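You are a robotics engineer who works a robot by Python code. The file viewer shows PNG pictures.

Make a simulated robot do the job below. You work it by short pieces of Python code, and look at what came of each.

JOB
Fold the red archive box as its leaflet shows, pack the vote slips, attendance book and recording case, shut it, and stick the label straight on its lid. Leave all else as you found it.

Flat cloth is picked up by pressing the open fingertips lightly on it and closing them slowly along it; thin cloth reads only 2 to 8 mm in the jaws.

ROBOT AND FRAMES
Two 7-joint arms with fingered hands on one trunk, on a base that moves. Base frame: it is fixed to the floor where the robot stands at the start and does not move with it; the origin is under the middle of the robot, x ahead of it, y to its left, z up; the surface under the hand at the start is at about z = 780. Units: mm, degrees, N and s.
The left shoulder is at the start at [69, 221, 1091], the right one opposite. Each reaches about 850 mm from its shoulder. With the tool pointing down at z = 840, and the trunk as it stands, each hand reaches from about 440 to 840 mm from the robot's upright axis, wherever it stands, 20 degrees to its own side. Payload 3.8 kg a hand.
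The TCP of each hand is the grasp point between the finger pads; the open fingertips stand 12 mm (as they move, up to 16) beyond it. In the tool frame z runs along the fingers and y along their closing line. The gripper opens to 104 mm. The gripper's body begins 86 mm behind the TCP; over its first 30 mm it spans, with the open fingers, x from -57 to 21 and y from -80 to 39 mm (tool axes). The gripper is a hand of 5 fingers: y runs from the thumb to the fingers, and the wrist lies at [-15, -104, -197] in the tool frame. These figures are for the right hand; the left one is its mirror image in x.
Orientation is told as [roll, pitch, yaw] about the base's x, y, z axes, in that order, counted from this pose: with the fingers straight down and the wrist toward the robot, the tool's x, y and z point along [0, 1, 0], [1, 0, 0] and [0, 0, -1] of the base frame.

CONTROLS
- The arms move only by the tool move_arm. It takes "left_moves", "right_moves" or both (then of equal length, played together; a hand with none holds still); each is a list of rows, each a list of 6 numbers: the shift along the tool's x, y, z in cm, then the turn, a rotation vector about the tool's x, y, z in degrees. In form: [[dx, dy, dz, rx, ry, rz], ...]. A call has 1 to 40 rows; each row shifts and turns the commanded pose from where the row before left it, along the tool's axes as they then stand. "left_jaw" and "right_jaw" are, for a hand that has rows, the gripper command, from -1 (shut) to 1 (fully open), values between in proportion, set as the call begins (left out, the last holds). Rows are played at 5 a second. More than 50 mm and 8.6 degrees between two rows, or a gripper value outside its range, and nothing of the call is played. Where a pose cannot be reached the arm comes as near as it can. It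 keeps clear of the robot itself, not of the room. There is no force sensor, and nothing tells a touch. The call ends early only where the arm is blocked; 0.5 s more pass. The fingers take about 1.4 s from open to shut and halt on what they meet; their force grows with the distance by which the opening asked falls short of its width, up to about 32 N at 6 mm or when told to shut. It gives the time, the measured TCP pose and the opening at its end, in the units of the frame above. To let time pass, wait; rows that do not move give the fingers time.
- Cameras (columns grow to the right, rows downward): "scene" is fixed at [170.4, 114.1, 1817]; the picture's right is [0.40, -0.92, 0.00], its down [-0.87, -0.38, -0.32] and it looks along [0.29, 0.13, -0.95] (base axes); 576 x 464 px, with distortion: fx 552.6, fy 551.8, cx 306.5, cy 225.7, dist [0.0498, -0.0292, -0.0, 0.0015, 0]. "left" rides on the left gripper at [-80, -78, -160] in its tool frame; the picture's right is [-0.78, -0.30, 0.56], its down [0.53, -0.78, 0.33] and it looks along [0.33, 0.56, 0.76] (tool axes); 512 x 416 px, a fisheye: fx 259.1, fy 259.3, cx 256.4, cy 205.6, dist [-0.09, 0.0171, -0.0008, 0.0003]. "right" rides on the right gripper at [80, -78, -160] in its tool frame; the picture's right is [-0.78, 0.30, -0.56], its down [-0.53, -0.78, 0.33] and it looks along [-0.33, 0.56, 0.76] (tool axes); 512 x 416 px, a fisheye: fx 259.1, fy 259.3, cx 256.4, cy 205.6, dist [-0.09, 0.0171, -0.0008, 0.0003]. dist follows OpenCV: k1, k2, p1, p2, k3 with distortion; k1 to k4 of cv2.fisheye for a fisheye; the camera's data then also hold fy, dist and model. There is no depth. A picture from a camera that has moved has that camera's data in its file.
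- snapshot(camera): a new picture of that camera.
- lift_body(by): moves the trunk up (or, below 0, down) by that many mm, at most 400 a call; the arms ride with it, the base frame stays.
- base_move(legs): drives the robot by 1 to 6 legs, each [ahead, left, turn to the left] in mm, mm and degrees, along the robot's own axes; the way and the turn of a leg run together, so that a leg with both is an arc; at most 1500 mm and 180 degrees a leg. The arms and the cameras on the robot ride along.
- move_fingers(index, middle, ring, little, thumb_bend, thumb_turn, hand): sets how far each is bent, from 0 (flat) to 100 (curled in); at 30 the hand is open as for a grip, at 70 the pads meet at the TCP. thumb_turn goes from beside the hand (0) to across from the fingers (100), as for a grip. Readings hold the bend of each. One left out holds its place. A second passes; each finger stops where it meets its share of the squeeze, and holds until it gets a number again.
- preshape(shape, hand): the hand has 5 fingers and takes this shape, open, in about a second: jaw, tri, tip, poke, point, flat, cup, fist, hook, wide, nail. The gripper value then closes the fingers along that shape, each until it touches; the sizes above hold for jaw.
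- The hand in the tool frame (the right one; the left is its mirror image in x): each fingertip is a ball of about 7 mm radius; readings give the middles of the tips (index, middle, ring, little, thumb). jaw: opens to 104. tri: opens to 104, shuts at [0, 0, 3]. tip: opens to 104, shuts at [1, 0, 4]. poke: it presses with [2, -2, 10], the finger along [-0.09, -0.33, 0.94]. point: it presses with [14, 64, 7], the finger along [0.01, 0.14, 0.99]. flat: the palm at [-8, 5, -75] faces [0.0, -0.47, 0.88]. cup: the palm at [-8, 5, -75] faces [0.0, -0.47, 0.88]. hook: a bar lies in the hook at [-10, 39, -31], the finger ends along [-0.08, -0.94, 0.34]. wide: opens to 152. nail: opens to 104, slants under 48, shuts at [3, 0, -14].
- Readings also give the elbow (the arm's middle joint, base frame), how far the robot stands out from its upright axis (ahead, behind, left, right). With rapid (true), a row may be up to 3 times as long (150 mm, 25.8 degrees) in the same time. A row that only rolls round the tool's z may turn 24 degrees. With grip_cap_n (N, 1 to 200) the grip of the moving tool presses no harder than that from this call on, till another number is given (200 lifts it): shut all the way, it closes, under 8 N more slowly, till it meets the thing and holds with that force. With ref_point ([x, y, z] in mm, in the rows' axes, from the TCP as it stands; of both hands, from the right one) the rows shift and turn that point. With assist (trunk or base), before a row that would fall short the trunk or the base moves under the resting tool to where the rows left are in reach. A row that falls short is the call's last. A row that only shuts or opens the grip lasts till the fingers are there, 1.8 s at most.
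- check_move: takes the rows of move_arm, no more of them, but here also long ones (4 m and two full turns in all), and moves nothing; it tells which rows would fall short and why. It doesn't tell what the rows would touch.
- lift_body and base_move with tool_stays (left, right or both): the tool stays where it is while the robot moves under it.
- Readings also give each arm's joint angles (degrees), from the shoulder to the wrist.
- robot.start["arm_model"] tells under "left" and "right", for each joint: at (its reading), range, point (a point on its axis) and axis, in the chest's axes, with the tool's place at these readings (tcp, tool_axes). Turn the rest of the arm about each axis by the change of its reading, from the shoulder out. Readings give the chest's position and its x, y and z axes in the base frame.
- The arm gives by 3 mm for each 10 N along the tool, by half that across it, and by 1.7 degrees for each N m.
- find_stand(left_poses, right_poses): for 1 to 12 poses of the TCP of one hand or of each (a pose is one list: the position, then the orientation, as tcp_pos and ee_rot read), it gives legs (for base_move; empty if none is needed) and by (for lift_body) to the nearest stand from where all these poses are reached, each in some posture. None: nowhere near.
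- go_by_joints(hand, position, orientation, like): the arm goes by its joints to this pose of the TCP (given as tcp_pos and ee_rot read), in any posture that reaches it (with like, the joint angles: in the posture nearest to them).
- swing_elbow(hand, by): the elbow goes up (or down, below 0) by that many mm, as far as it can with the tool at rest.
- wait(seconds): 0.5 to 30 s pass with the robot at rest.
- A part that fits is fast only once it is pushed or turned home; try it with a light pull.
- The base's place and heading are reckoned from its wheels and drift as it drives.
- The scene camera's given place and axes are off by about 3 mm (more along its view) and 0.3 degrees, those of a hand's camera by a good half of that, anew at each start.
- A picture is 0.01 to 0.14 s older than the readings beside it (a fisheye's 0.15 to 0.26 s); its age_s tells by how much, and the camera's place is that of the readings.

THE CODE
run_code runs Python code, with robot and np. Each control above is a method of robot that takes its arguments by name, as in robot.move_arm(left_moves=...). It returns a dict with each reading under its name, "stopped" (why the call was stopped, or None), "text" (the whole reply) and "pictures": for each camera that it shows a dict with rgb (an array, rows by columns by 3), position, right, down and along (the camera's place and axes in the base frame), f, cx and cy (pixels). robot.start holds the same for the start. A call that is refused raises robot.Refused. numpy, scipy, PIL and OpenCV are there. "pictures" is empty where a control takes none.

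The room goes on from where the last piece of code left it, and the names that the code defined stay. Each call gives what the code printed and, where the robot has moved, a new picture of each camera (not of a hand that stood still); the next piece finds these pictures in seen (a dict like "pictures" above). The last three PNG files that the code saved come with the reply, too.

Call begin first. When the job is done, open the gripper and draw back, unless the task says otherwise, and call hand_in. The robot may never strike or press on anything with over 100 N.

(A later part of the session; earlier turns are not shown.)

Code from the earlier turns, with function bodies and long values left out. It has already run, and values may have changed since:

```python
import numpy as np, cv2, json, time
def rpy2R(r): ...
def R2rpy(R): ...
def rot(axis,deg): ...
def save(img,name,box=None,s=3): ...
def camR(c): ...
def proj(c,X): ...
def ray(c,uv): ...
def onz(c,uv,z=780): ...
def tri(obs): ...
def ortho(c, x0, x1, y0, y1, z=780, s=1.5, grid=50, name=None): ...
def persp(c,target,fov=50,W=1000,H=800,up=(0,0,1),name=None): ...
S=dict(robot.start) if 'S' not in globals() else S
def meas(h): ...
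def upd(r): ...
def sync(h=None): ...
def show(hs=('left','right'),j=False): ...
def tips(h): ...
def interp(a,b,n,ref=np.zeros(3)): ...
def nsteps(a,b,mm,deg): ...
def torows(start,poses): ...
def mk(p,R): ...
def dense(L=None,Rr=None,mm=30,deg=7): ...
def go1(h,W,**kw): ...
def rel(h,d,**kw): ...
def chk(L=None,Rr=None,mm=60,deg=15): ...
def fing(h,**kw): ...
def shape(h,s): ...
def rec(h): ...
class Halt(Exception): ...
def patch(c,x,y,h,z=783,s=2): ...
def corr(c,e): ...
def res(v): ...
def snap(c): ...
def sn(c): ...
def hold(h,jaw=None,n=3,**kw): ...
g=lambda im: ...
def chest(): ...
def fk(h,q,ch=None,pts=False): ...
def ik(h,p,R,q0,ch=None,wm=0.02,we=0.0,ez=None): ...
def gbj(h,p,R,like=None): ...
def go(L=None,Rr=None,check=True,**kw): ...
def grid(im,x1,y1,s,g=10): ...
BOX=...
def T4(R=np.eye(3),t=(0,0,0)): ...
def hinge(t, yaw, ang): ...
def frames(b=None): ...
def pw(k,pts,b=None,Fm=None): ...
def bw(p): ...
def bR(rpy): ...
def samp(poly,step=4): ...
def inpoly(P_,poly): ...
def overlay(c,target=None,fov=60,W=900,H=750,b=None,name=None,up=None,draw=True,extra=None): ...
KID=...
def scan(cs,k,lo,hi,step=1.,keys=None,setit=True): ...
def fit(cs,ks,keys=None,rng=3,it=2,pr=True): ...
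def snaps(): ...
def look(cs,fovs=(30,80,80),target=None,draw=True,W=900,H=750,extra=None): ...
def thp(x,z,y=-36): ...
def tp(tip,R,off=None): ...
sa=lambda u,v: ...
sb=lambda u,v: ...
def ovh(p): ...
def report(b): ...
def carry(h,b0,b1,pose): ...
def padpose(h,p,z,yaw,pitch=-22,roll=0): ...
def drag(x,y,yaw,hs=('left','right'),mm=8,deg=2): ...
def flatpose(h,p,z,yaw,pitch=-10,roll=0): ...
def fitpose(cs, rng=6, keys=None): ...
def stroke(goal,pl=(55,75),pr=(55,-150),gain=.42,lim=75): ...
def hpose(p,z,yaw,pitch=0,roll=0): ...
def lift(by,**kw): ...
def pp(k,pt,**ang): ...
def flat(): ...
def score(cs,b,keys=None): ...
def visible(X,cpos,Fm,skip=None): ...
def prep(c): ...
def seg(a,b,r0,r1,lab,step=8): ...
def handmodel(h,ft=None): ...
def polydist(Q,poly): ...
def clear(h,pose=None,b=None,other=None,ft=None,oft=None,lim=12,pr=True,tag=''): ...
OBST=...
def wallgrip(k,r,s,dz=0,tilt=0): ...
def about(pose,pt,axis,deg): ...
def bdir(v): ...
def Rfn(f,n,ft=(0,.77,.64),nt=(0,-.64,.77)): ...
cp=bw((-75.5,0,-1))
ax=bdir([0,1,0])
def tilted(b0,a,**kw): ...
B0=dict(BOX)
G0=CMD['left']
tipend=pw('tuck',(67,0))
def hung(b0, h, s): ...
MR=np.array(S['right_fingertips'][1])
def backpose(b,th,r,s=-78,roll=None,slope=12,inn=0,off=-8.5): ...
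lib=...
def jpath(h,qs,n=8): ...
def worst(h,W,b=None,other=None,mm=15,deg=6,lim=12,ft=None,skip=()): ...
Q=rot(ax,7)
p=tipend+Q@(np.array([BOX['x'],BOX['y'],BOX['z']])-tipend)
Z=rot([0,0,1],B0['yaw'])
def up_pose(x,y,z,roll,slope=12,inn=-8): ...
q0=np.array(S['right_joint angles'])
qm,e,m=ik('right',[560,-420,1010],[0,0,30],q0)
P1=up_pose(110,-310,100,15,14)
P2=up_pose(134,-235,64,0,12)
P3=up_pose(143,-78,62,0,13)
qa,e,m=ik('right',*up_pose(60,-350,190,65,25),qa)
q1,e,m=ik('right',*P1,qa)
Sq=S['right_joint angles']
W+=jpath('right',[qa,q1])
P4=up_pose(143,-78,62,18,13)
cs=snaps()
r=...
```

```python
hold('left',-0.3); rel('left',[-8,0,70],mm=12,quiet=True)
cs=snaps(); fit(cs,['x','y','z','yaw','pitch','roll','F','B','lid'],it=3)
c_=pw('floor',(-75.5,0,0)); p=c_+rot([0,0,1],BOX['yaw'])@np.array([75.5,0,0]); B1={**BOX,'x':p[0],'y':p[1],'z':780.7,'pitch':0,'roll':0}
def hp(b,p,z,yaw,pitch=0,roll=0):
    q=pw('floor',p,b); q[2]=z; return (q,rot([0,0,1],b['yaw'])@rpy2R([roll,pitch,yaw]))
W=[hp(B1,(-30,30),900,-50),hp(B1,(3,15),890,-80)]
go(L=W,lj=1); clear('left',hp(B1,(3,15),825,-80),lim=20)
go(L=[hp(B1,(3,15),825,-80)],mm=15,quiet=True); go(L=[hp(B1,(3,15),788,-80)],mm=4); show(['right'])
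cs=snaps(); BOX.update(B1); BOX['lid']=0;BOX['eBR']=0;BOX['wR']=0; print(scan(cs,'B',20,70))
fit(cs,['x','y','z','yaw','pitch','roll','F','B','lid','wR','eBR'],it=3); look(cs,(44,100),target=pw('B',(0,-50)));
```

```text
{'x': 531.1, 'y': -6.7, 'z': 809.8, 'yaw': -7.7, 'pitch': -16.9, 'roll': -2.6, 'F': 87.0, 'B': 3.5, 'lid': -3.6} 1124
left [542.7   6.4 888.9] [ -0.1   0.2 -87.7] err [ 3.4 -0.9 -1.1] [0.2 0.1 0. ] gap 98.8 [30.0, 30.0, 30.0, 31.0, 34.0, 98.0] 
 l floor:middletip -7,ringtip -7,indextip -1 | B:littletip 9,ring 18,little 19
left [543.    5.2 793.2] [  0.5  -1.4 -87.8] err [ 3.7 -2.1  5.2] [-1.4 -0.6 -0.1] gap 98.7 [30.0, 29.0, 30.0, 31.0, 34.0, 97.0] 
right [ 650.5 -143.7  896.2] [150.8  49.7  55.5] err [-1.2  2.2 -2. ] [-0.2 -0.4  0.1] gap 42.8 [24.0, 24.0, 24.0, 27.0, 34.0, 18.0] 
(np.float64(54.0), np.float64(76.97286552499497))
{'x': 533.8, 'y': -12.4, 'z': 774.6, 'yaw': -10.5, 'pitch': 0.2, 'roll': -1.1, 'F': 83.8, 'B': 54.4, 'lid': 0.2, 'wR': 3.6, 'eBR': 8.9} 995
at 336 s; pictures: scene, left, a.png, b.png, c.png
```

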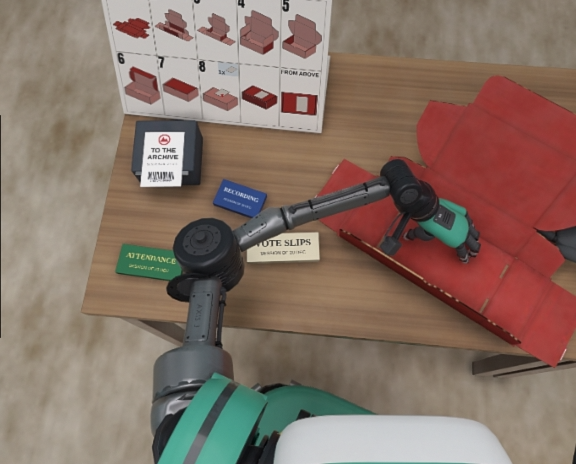

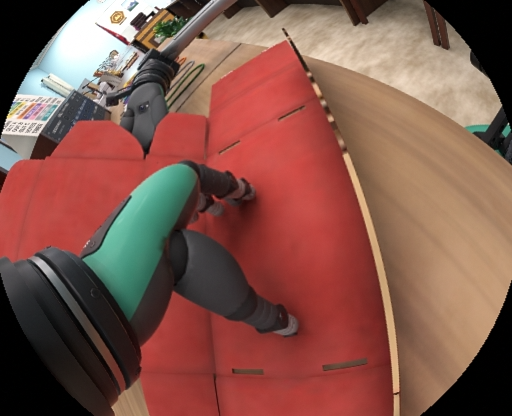

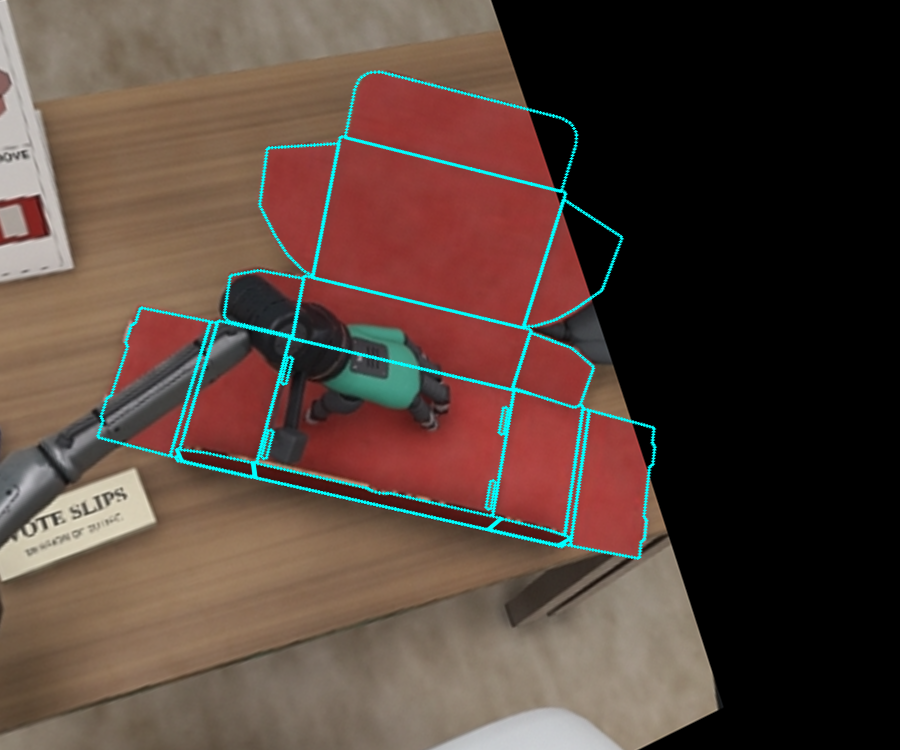

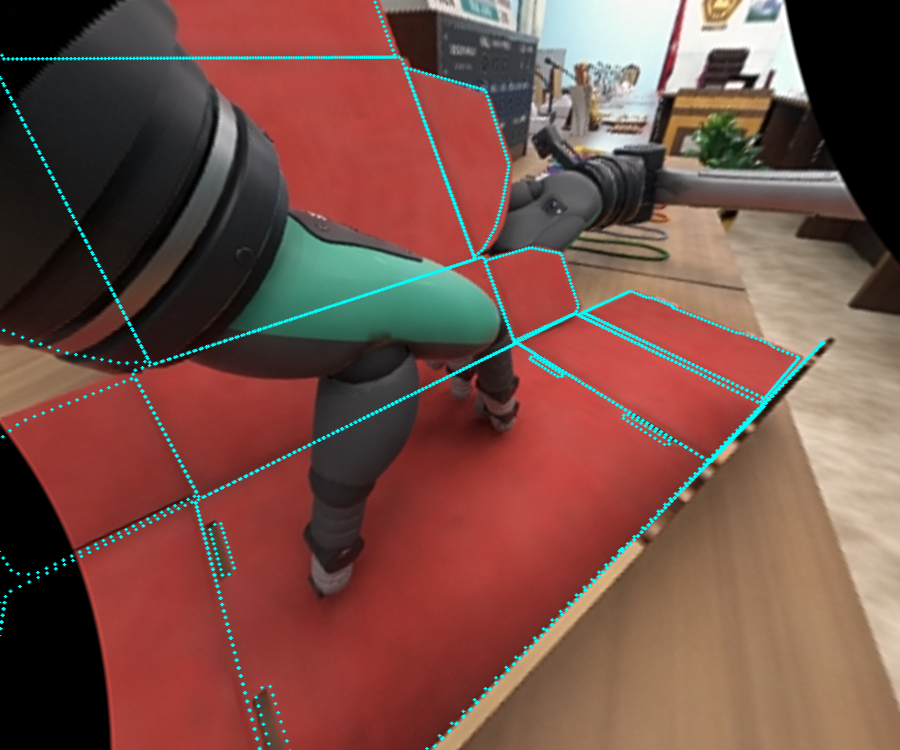

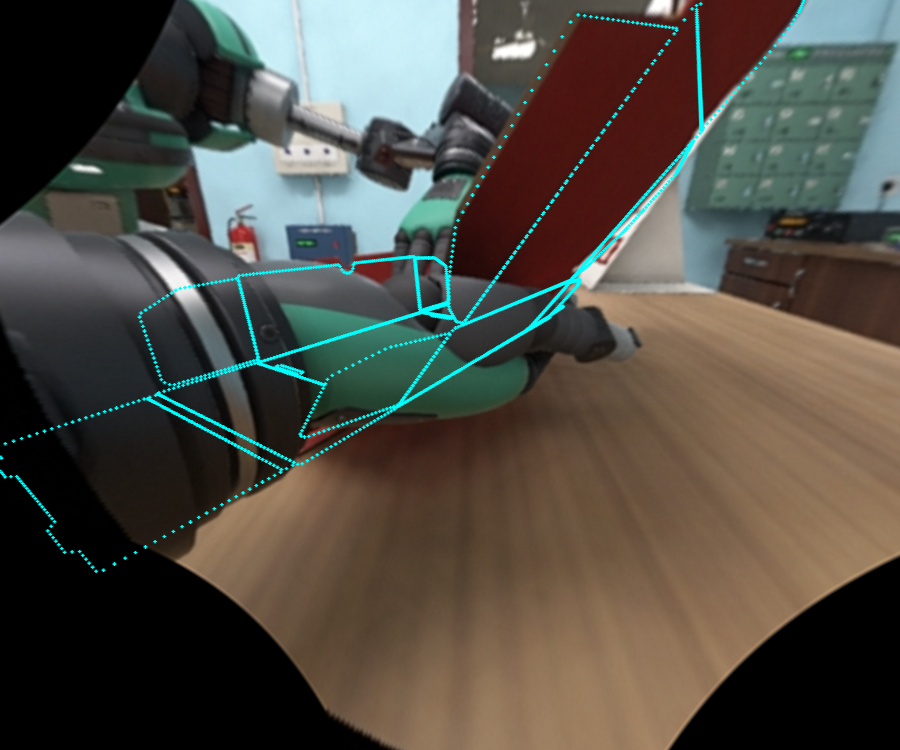

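```python
flat(); BOX['x']+=2; fit(cs,['x','y','yaw','F','B','lid','wR','eBR'],it=3)
B1=dict(BOX)
W=[backpose(B1,th,r,roll=roll,slope=sl,inn=-8,off=-9.5) for th,r,roll,sl in ((56,90,36,13),(66,84,56,14),(76,78,70,15),(86,72,82,16))]
for p,th in zip(W,(56,66,76,86)): clear('right',p,{**B1,'B':th},lim=6); clear('left',None,{**B1,'B':th},other=p,lim=12)
go(Rr=W,mm=5,deg=3); show(j=True)
cs=snaps(); print(scan(cs,'B',60,110)); fit(cs,['x','y','yaw','F','B','lid','wR','eBR'],it=3); look(cs,(44,100),target=pw('B',(50,0)));
```

```text
{'x': 533.3, 'y': -10.8, 'yaw': -10.3, 'F': 84.5, 'B': 53.6, 'lid': 0.1, 'wR': 2.9, 'eBR': 9.3} 920
 r B:littletip -8,little -4,ringtip -3 | eBR:little -4,littletip 4 | lid:ringtip -3,middletip 1,ring 3 | wR:thumb 4
 l floor:middletip -5,indextip -4,thumbtip -3 | table:middletip -2,indextip -1,thumbtip 0
 r B:littletip -1,ringtip 0,little 4 | eBR:little 3,littletip 3 | lid:middletip 1,ringtip 1,indextip 6 | wR:thumb -2
 l floor:middletip -5,indextip -4,thumbtip -3 | table:middletip -2,indextip -1,thumbtip 0
 r B:ringtip 1,littletip 2,middletip 3 | eBR:littletip 4 | lid:middletip 1,indextip 4,ringtip 6 | wR:thumb -3
 l floor:middletip -5,indextip -4,thumbtip -3 | table:middletip -2,indextip -1,thumbtip 0
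 r B:middletip 1,ringtip 2,littletip 4 | eBR:littletip 5 | lid:middletip 1,indextip 4 | wR:thumb 0
 l floor:middletip -5,indextip -4,thumbtip -3 | table:middletip -2,indextip -1,thumbtip 0
right [ 553.2 -134.6  881.2] [83.9 15.8 30.6] err [ 0.2  1.9 -0.5] [0.1 0.1 0.3] gap 42.0 [22.0, 23.0, 24.0, 32.0, 34.0, 18.0] 
left [542.7   4.2 794. ] [  0.7  -1.2 -87.7] err [ 3.4 -3.1  6. ] [-1.2 -0.7  0. ] gap 94.5 [30.0, 30.0, 30.0, 31.0, 38.0, 97.0] [77.9, 30.3, -73.3, 82.7, 94.5, -61.8, -44.9]
right [ 553.2 -134.6  881.2] [83.9 15.8 30.6] err [ 0.2  1.9 -0.5] [0.1 0.1 0.3] gap 42.0 [22.0, 23.0, 24.0, 32.0, 34.0, 18.0] [47.3, 30.6, -19.4, 68.2, 110.8, -83.2, 18.1]
(np.float64(81.0), np.float64(99.01650004401807))
{'x': 530.1, 'y': -13.9, 'yaw': -13.2, 'F': 83.9, 'B': 79.6, 'lid': -0.3, 'wR': 7.1, 'eBR': 5.8} 1168
at 341 s; pictures: scene, right, left, a.png, b.png, c.png
```

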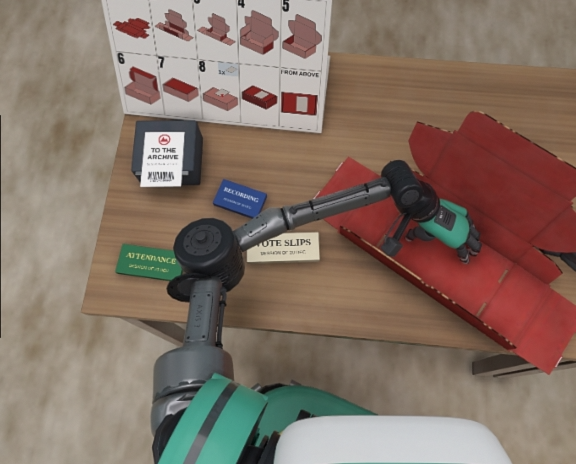

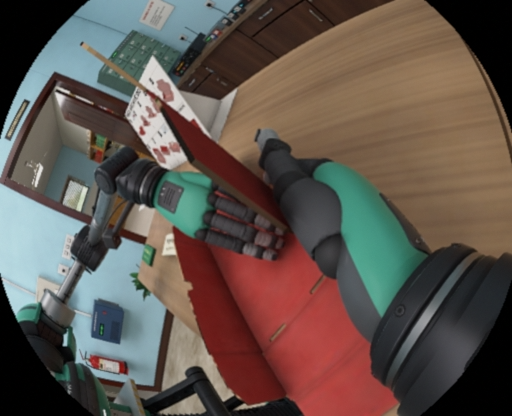

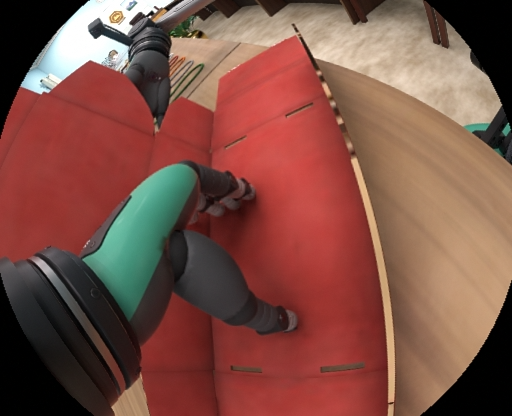

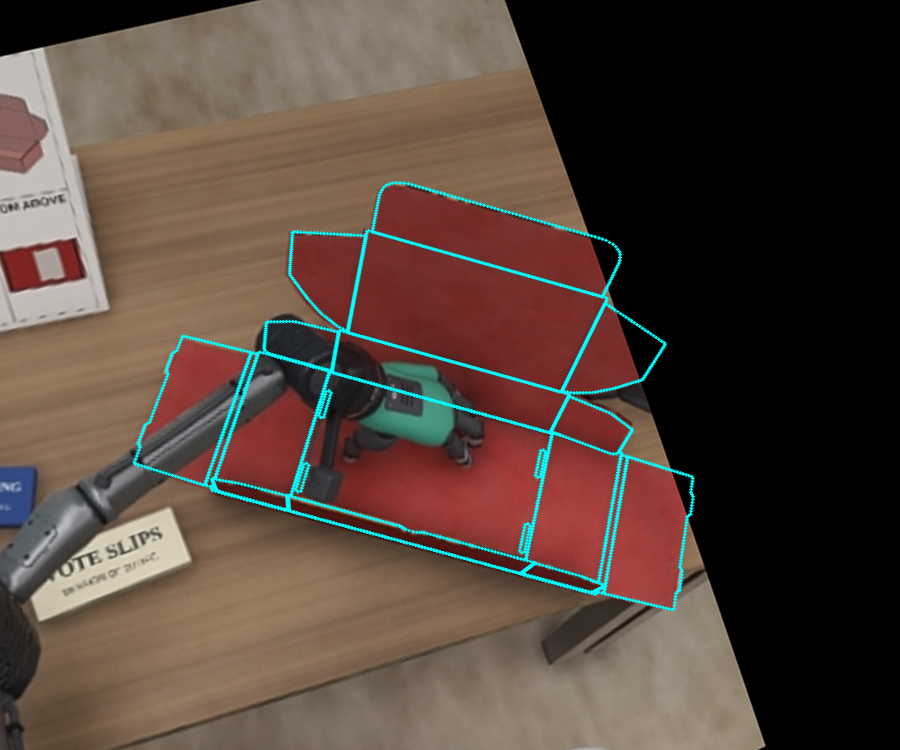

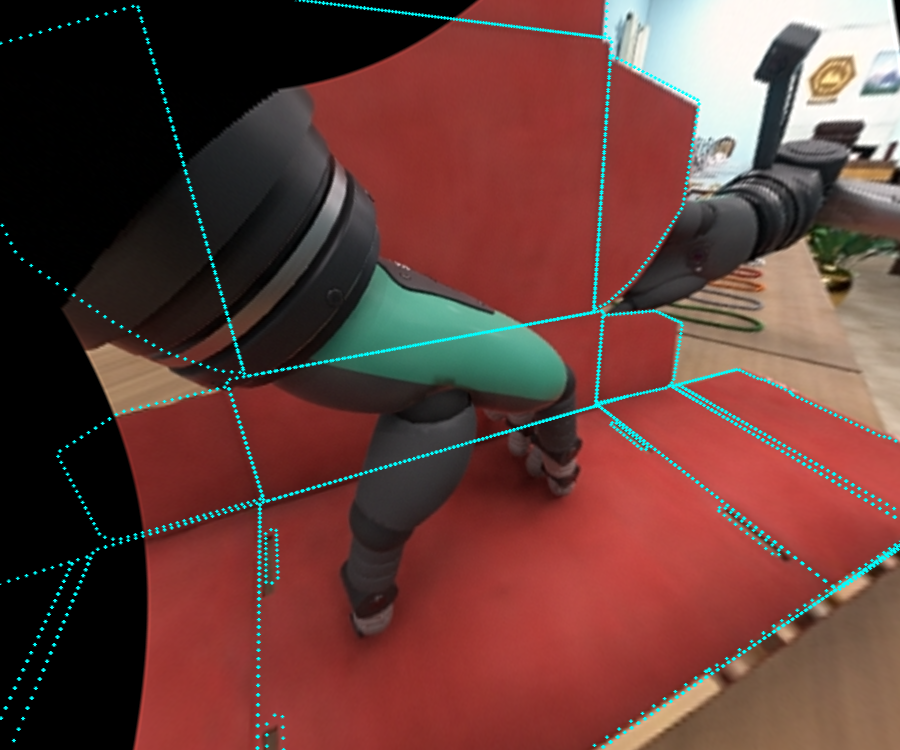

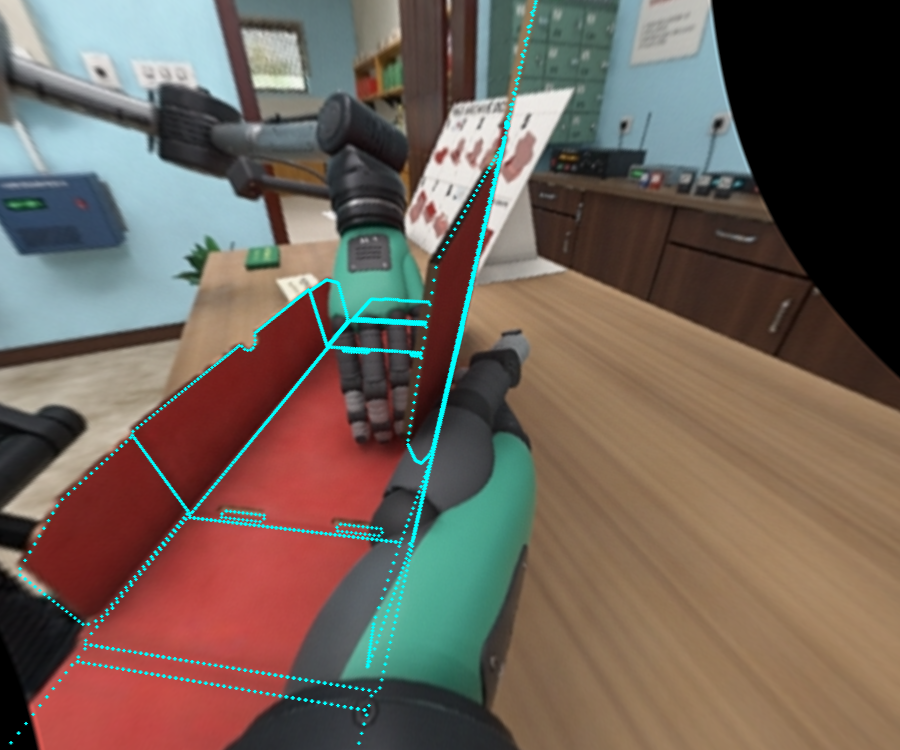

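```python
B1=dict(BOX)
go(Rr=[backpose(B1,th,r,roll=roll,slope=sl,inn=-8,off=-9.5) for th,r,roll,sl in ((72,76,68,16),(56,84,52,15))],mm=6,deg=3)
rel('left',[0,0,30],mm=10,quiet=True); rel('left',[-12,0,70],quiet=True)
cs=snaps(); print(scan(cs,'B',40,80)); fit(cs,['x','y','yaw','F','B','lid','wR','eBR'],it=3); B1=dict(BOX)
W=[hp(B1,(-45,-10),900,-40),hp(B1,(-56,-50),885,0)]
worst('left',W,lim=15); go(L=W,lj=-0.1); upd(robot.wait(seconds=.5)); print(S['left_fingertips'])
for th in (60,100,127): clear('left',hp(B1,(-56,-50),792,0),{**B1,'B':th},lim=15)
look(cs,(44,100),target=pw('B',(50,0)));
```

```text
right [ 596.  -148.3  891.4] [109.1  34.1  30.1] err [-0.9  2.1 -1. ] [ 0.  -0.1  0. ] gap 42.6 [24.0, 24.0, 24.0, 32.0, 34.0, 18.0] 
(np.float64(60.0), np.float64(238.17562589080748))
{'x': 522.4, 'y': -6.8, 'yaw': -15.4, 'F': 84.5, 'B': 56.6, 'lid': -3.3, 'wR': 1.1, 'eBR': 9.5} 1293
left 13 steps; nearest: {}
left [456.7 -40.4 883.5] [  0.3  -0.4 -15.1] err [ 1.6 -0.3 -1.5] [ 0.2 -0.5  0.3] gap 46.5 [52.0, 52.0, 52.0, 52.0, 52.0, 100.0] 
[[-6.0, 30.5, 4.3], [10.4, 30.8, 4.2], [28.6, 31.1, 0.2], [42.0, 32.6, -12.0], [-0.2, -32.3, 2.5]]
 l floor:indextip -1,middletip -1,ringtip 3 | F:thumb 1,thumbtip 4 | table:indextip 1,middletip 1,thumbtip 3
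 l floor:indextip -1,middletip -1,ringtip 3 | F:thumb 1,thumbtip 4 | table:indextip 1,middletip 1,thumbtip 3
 l floor:indextip -1,middletip -1,ringtip 3 | F:thumb 1,thumbtip 4 | lid:middle 14,palm 15 | table:indextip 1,middletip 1,thumbtip 3
at 352 s; pictures: scene, right, left, a.png, b.png, c.png
```

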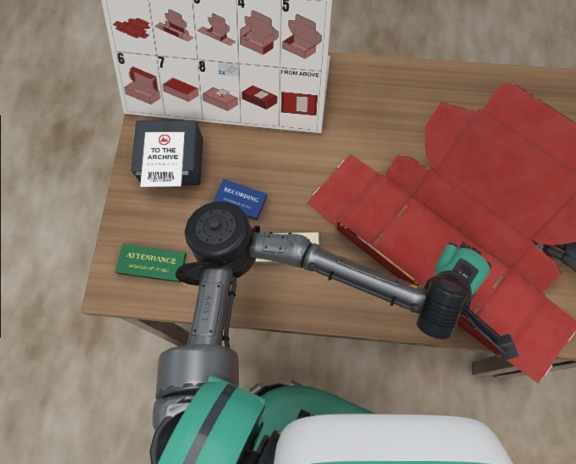

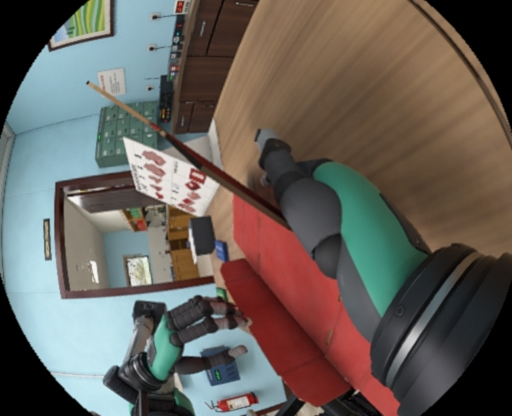

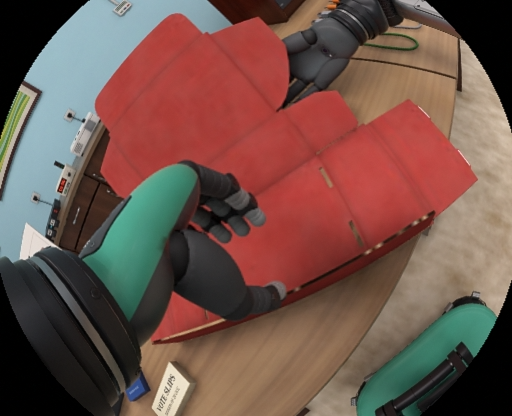

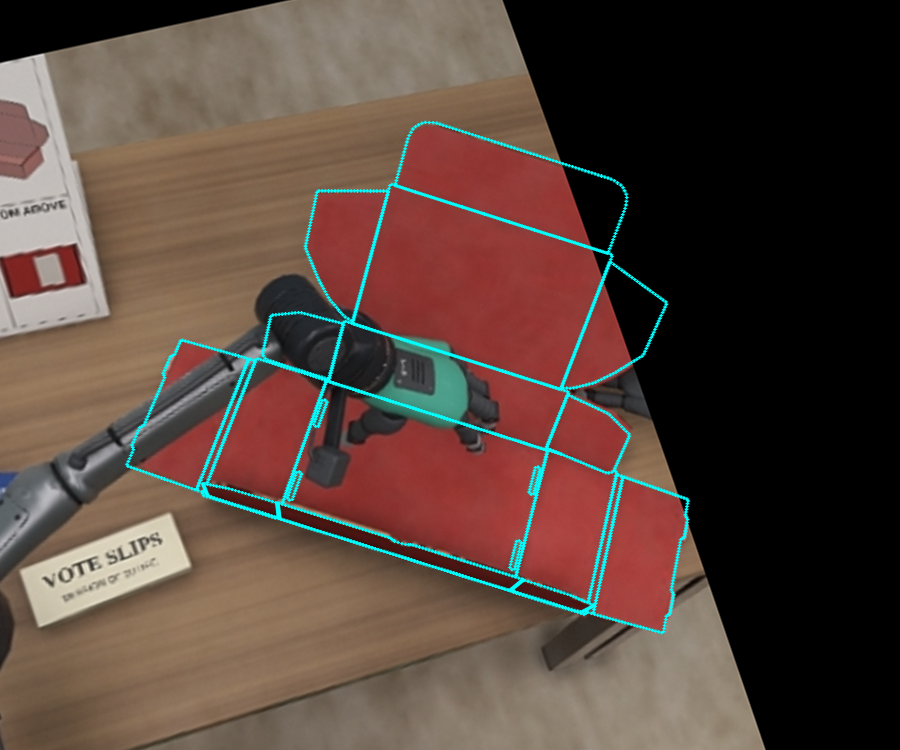

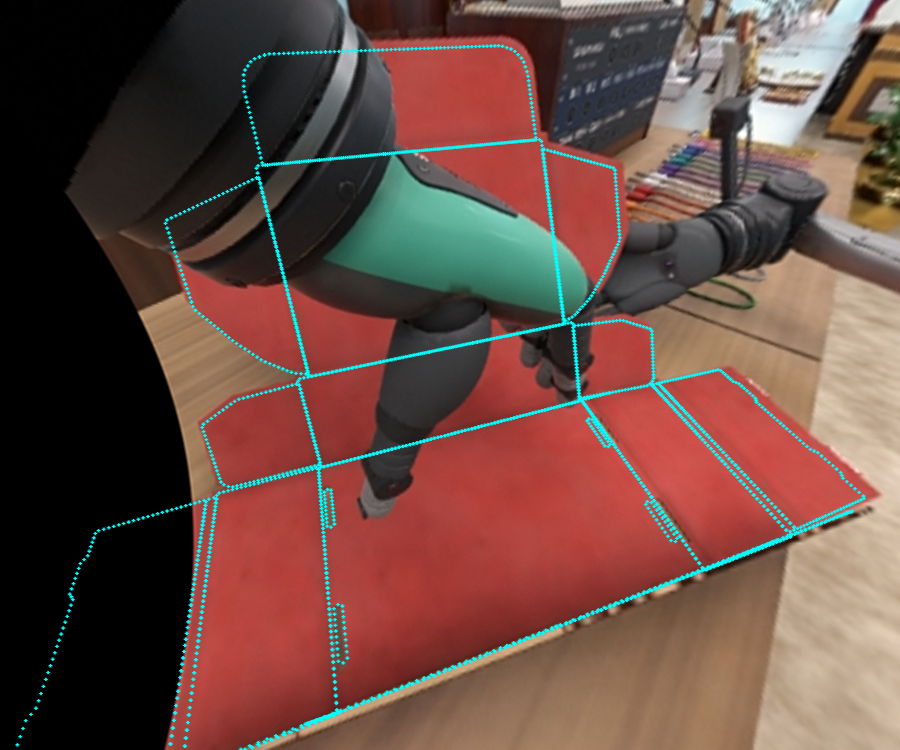

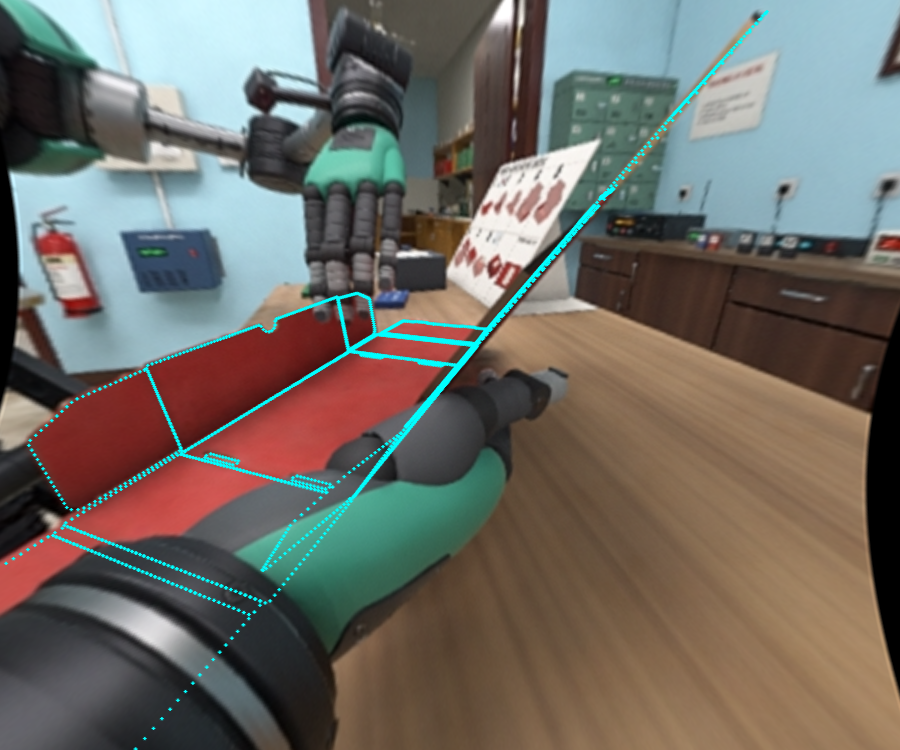

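```python
go(L=[hp(B1,(-70,-55),880,0),hp(B1,(-68,-55),830,0),hp(B1,(-57,-55),800,0)],mm=12,quiet=True); go(L=[hp(B1,(-56,-55),787,0)],mm=5)
cs=snaps(); fit(cs,['x','y','yaw','F','B','lid'],it=2); B1=dict(BOX)
T_=((60,84,52,15),(72,76,68,16),(86,72,84,17),(100,68,96,19))
W=[backpose(B1,th,r,s=-74,roll=roll,slope=sl,inn=-8,off=-9.5) for th,r,roll,sl in T_]
for p,t in zip(W,T_): clear('right',p,{**B1,'B':t[0]},lim=5)
go(Rr=W,mm=6,deg=3); show(['left'])
cs=snaps(); print(scan(cs,'B',70,120)); fit(cs,['x','y','yaw','F','B','lid','wR','eBR'],it=3); look(cs,(44,100),target=pw('B',(50,0)));
```

```text
left [458.5 -46.5 794.2] [  0.1  -1.  -15.4] err [ 4.7 -1.6  7.2] [-0.2 -1.   0. ] gap 47.6 [52.0, 52.0, 52.0, 52.0, 51.0, 100.0] 
{'x': 521.7, 'y': -5.5, 'yaw': -16.2, 'F': 85.7, 'B': 58.3, 'lid': -7.6} 1142
 r B:littletip -4,ringtip 0,little 1 | eBR:little 1,littletip 4 | lid:indextip 0,middletip 0,ringtip 2 | wR:thumb -10,thumbtip 3
 r B:littletip -1,middletip 2,ringtip 2 | eBR:littletip 4 | lid:indextip 0,middletip 1 | wR:thumb -11,thumbtip 2
 r B:middletip 1,littletip 2,ringtip 2 | eBR:littletip 4 | lid:indextip 0,middletip 1 | wR:thumb -13,thumbtip 4
 r B:middletip 1,ringtip 2,littletip 3 | eBR:littletip 4 | lid:indextip 2,middletip 2 | wR:thumb -4
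right [ 508.1 -121.4  871.3] [71.5  9.  26. ] err [-2.2  3.2 -0.4] [ 0.2 -0.3  0.1] gap 43.8 [26.0, 24.0, 25.0, 32.0, 34.0, 18.0] 
left [458.2 -46.4 794.3] [ -0.1  -1.7 -15.2] err [ 4.4 -1.5  7.3] [-0.5 -1.6  0.2] gap 46.5 [52.0, 52.0, 52.0, 52.0, 52.0, 100.0] 
(np.float64(108.0), np.float64(337.2654662822318))
{'x': 522.0, 'y': -6.6, 'yaw': -16.5, 'F': 88.4, 'B': 108.0, 'lid': -7.4, 'wR': -0.5, 'eBR': 3.9} 1055
at 360 s; pictures: scene, right, left, a.png, b.png, c.png
```

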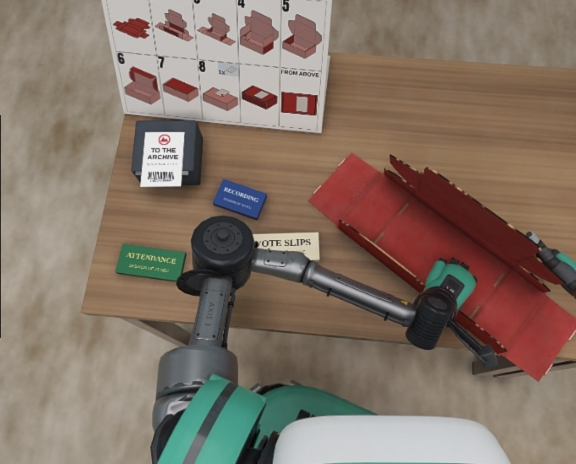

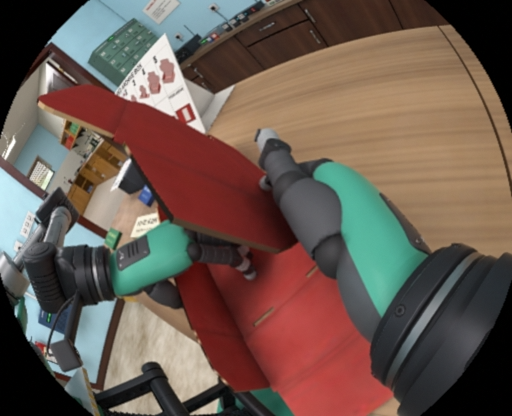

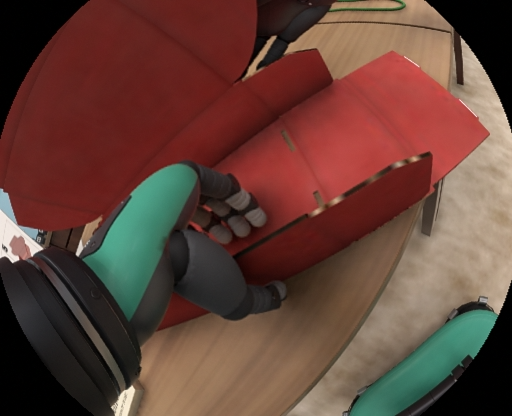

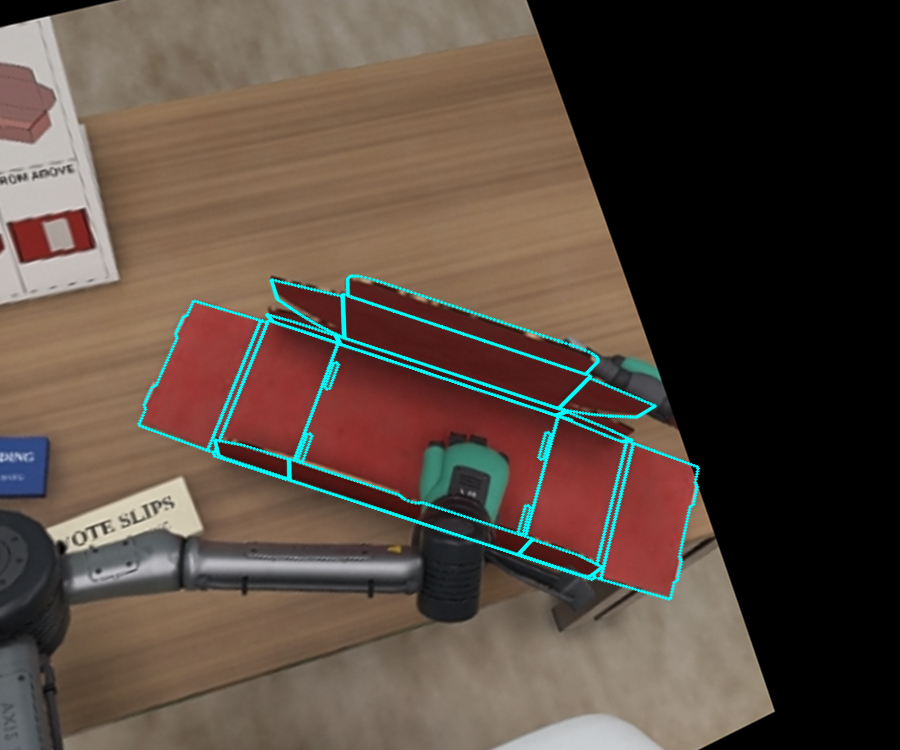

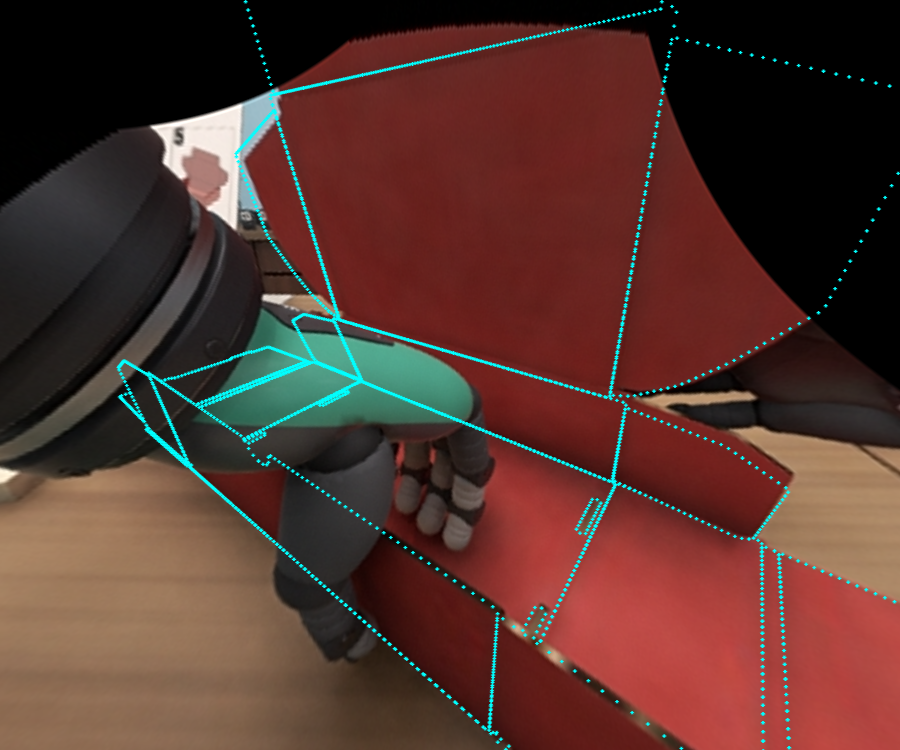

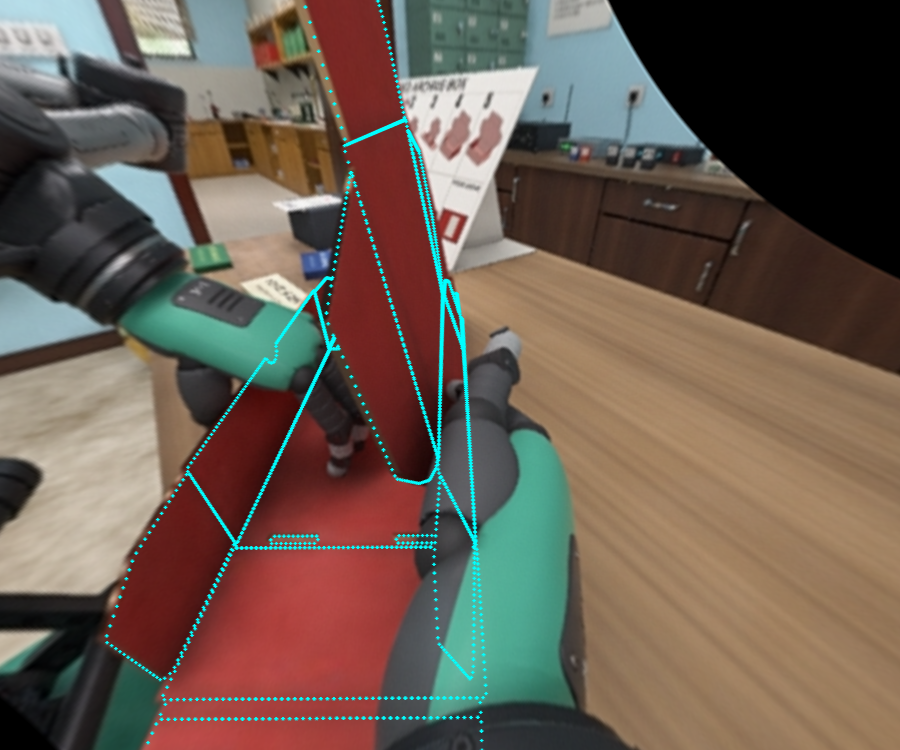

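```python
def scanB(cs,lo,hi,ll=(-8,-4,0,4,8)):
    r=max((score(cs,{**BOX,'B':a,'lid':l},KID['B']),a,l) for a in np.arange(lo,hi+1,2) for l in ll); BOX['B']=float(r[1]);BOX['lid']=float(r[2]); print(r)
scanB(cs,94,112)
B1=dict(BOX)
T_=((112,64,104,21),(126,62,114,23))
W=[backpose(B1,th,r,s=-74,roll=roll,slope=sl,inn=-8,off=-9.5) for th,r,roll,sl in T_]
for p,t in zip(W,T_): clear('right',p,{**B1,'B':t[0]},lim=8); clear('left',None,{**B1,'B':t[0]},other=p,lim=15)
go(Rr=W,mm=5,deg=3); show(['left'])
cs=snaps(); scanB(cs,112,136); fit(cs,['x','y','yaw','F','B','lid','wR','eBR'],it=2); overlay(cs[2],pw('B',(50,0)),fov=100,name='a.png')
T_=((112,64,104,21),(100,68,96,19),(86,72,84,17),(74,76,68,16))
go(Rr=[backpose(B1,th,r,s=-74,roll=roll,slope=sl,inn=-8,off=-12) for th,r,roll,sl in T_],mm=7,deg=4)
cs=snaps(); scanB(cs,70,104); fit(cs,['x','y','yaw','F','B','lid','wR','eBR'],it=2); overlay(cs[2],pw('B',(50,0)),fov=100,name='b.png');overlay(cs[1],pw('B',(50,-60)),fov=100,name='c.png');
```

```text
(np.float64(362.67092685170564), np.int64(100), 4)
 r B:middletip 0,ringtip 1,littletip 3 | eBR:littletip 4 | lid:indextip 3,middletip 4
 l floor:indextip -6,middletip -6,ringtip -2 | F:thumb 1,thumbtip 2 | table:indextip -4,middletip -4,thumbtip -2
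 r B:middletip 0,ringtip 1,littletip 3 | eBR:littletip 4 | lid:indextip 4,middletip 5
 l floor:indextip -6,middletip -6,ringtip -2 | F:thumb 1,thumbtip 2 | lid:wrist 7,middle 11,palm 11 | tuck:wrist -2 | table:indextip -4,middletip -4,thumbtip -2
right [ 484.7 -120.4  849.9] [56.4  2.5 29.7] err [ 0.9  1.  -0.5] [ 0.1 -0.4 -0.4] gap 42.8 [24.0, 24.0, 24.0, 32.0, 34.0, 18.0] 
left [458.3 -46.8 794.1] [  0.   -1.7 -15.3] err [ 4.5 -1.9  7.1] [-0.5 -1.6  0.1] gap 46.7 [52.0, 52.0, 52.0, 52.0, 52.0, 100.0] 
(np.float64(335.29453964882316), np.int64(124), 4)
{'x': 522.4, 'y': -6.5, 'yaw': -16.5, 'F': 88.3, 'B': 124.1, 'lid': 3.3, 'wR': 4.7, 'eBR': 1.3} 1036
right [ 552.2 -131.9  887.7] [94.6 25.  24.3] err [ 0.2  2.7 -1.8] [-0.   0.4  0.3] gap 42.8 [24.0, 24.0, 24.0, 32.0, 34.0, 18.0] 
(np.float64(368.79105423865747), np.int64(82), 4)
{'x': 522.6, 'y': -5.8, 'yaw': -16.5, 'F': 88.7, 'B': 81.9, 'lid': 3.8, 'wR': 4.0, 'eBR': 3.1} 1095
at 366 s; pictures: scene, right, a.png, b.png, c.png
```

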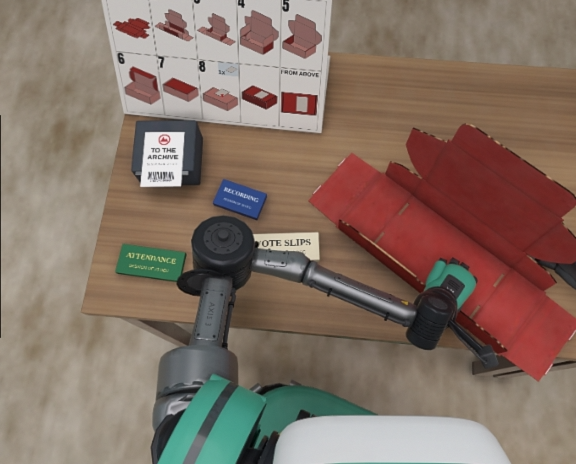

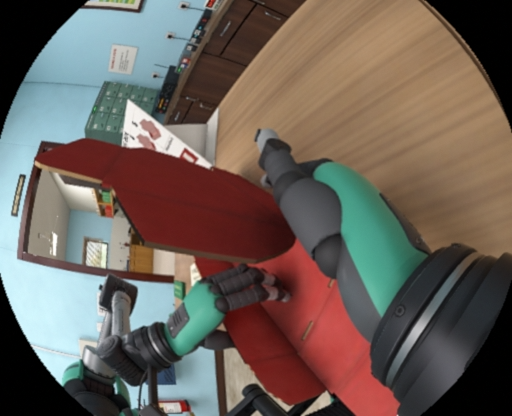

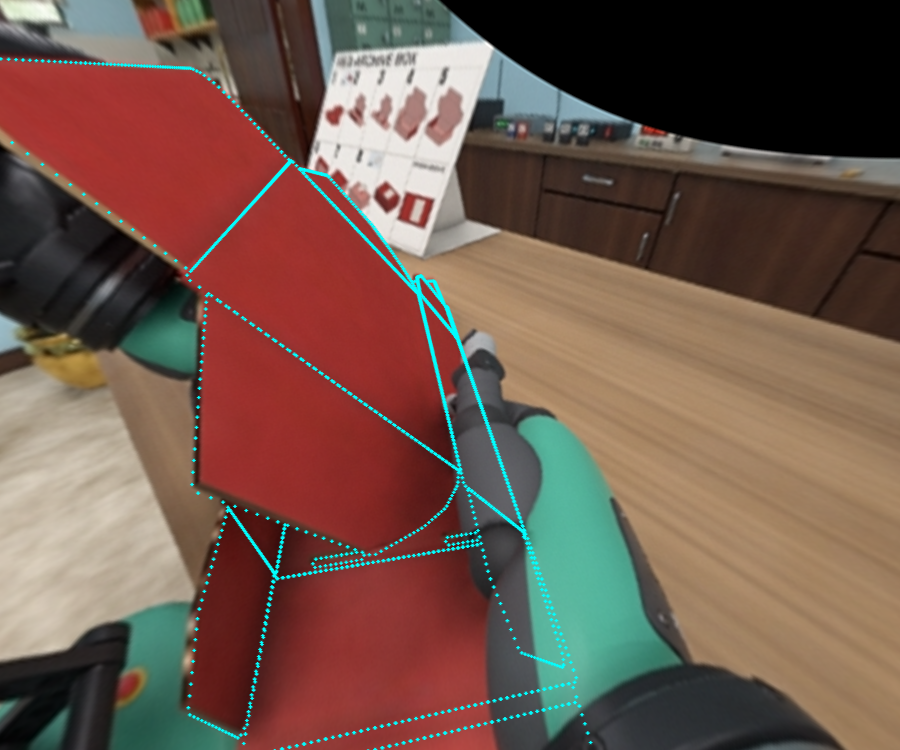

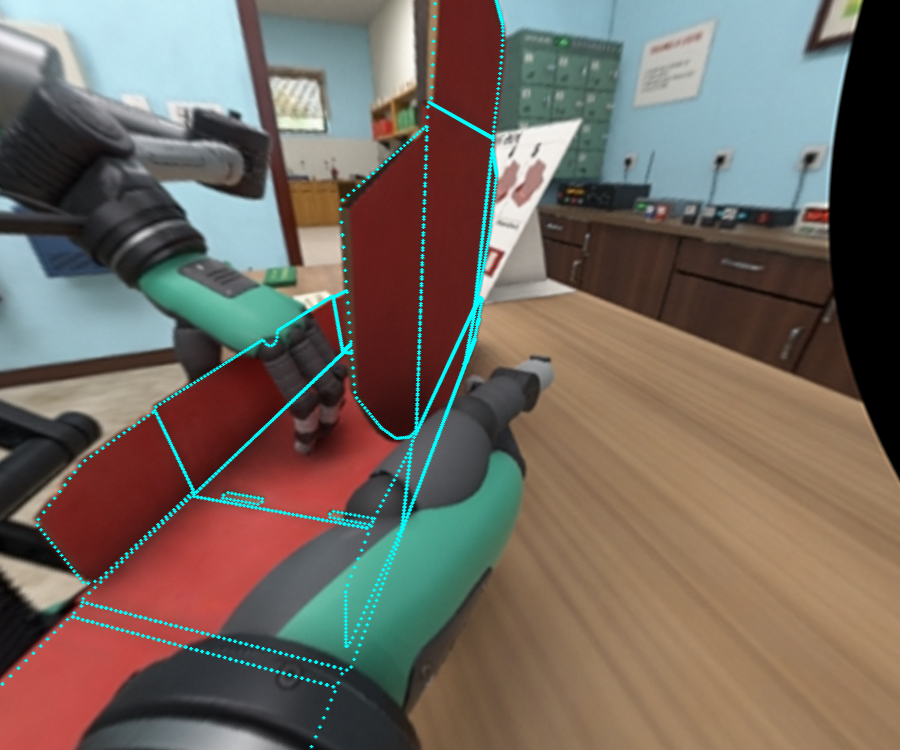

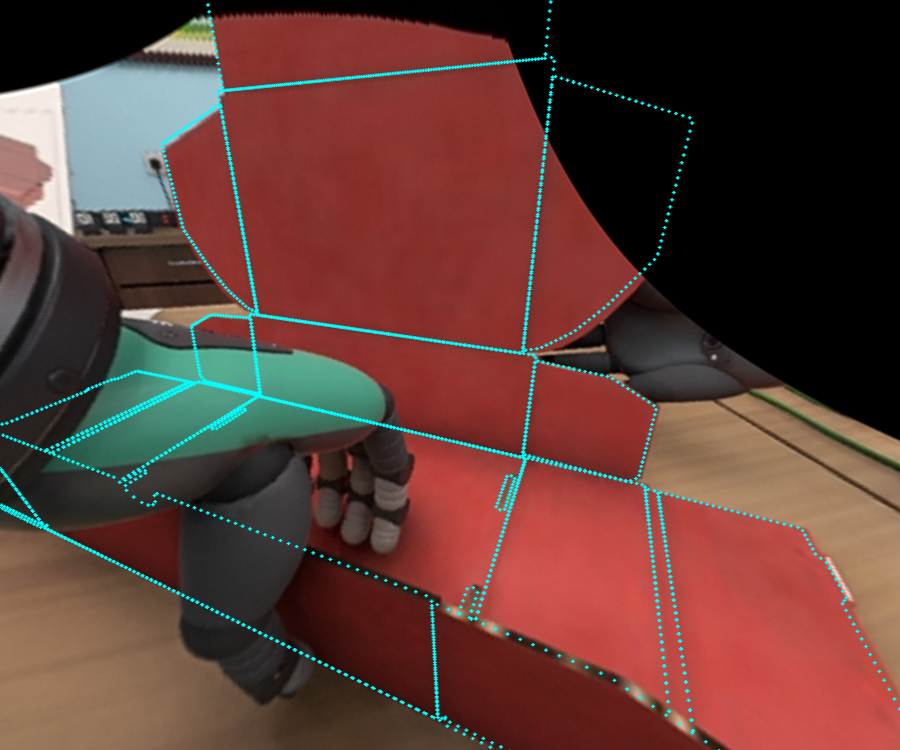

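```python
B1=dict(BOX)
T_=((86,72,84,17),(100,68,96,19),(112,64,104,21),(126,60,114,23),(134,58,118,25))
W=[backpose(B1,th,r,s=-74,roll=roll,slope=sl,inn=-8,off=-9.5) for th,r,roll,sl in T_]
clear('right',W[-1],{**B1,'B':134},lim=8); clear('left',None,{**B1,'B':134,'lid':0},other=W[-1],lim=15)
go(Rr=W,mm=6,deg=3); show(['left'])
cs=snaps(); scanB(cs,120,140); fit(cs,['x','y','yaw','F','B','lid','wR','eBR'],it=2); overlay(cs[2],pw('B',(50,0)),fov=100,name='a.png')
T_=((126,60,114,23),(112,64,104,21),(100,68,96,19),(86,72,84,17),(70,76,68,16))
go(Rr=[backpose(B1,th,r,s=-74,roll=roll,slope=sl,inn=-8,off=-13) for th,r,roll,sl in T_],mm=7,deg=4)
upd(robot.wait(seconds=1))
cs=snaps(); scanB(cs,70,104); fit(cs,['x','y','yaw','F','B','lid','wR','eBR'],it=2); overlay(cs[2],pw('B',(50,0)),fov=100,name='b.png');overlay(cs[1],pw('B',(50,-60)),fov=100,name='c.png');
```

```text
r B:ringtip 0,middletip 1,littletip 3 | eBR:littletip 4 | lid:indextip 7
 l floor:indextip -6,middletip -6,ringtip -2 | F:thumb 1,thumbtip 2 | lid:wrist -10,middle -3,palm -3 | tuck:wrist -24,palm 0,stalk 14 | table:indextip -4,middletip -4,thumbtip -3
right [ 479.6 -117.5  842.3] [52.5  2.1 31.1] err [-0.6  2.6 -0.1] [ 0.1 -0.7 -0.2] gap 42.8 [24.0, 24.0, 24.0, 32.0, 34.0, 18.0] 
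left [458.4 -46.8 794.2] [  0.   -1.7 -15.2] err [ 4.6 -1.9  7.2] [-0.4 -1.6  0.2] gap 47.1 [52.0, 52.0, 52.0, 52.0, 50.0, 100.0] 
(np.float64(357.36940430657694), np.int64(130), 4)
{'x': 523.6, 'y': -6.2, 'yaw': -16.8, 'F': 88.7, 'B': 130.0, 'lid': 4.0, 'wR': 4.0, 'eBR': 2.9} 943
right [ 556.6 -132.2  883.8] [94.5 24.7 24.1] err [-1.5  3.2 -2.9] [0.  0.1 0.1] gap 42.8 [24.0, 24.0, 24.0, 32.0, 34.0, 18.0] 
(np.float64(416.27809862882475), np.int64(92), 4)
{'x': 522.5, 'y': -5.7, 'yaw': -16.4, 'F': 88.8, 'B': 92.1, 'lid': 3.5, 'wR': 4.6, 'eBR': 2.5} 1137
at 375 s; pictures: scene, right, a.png, b.png, c.png
```

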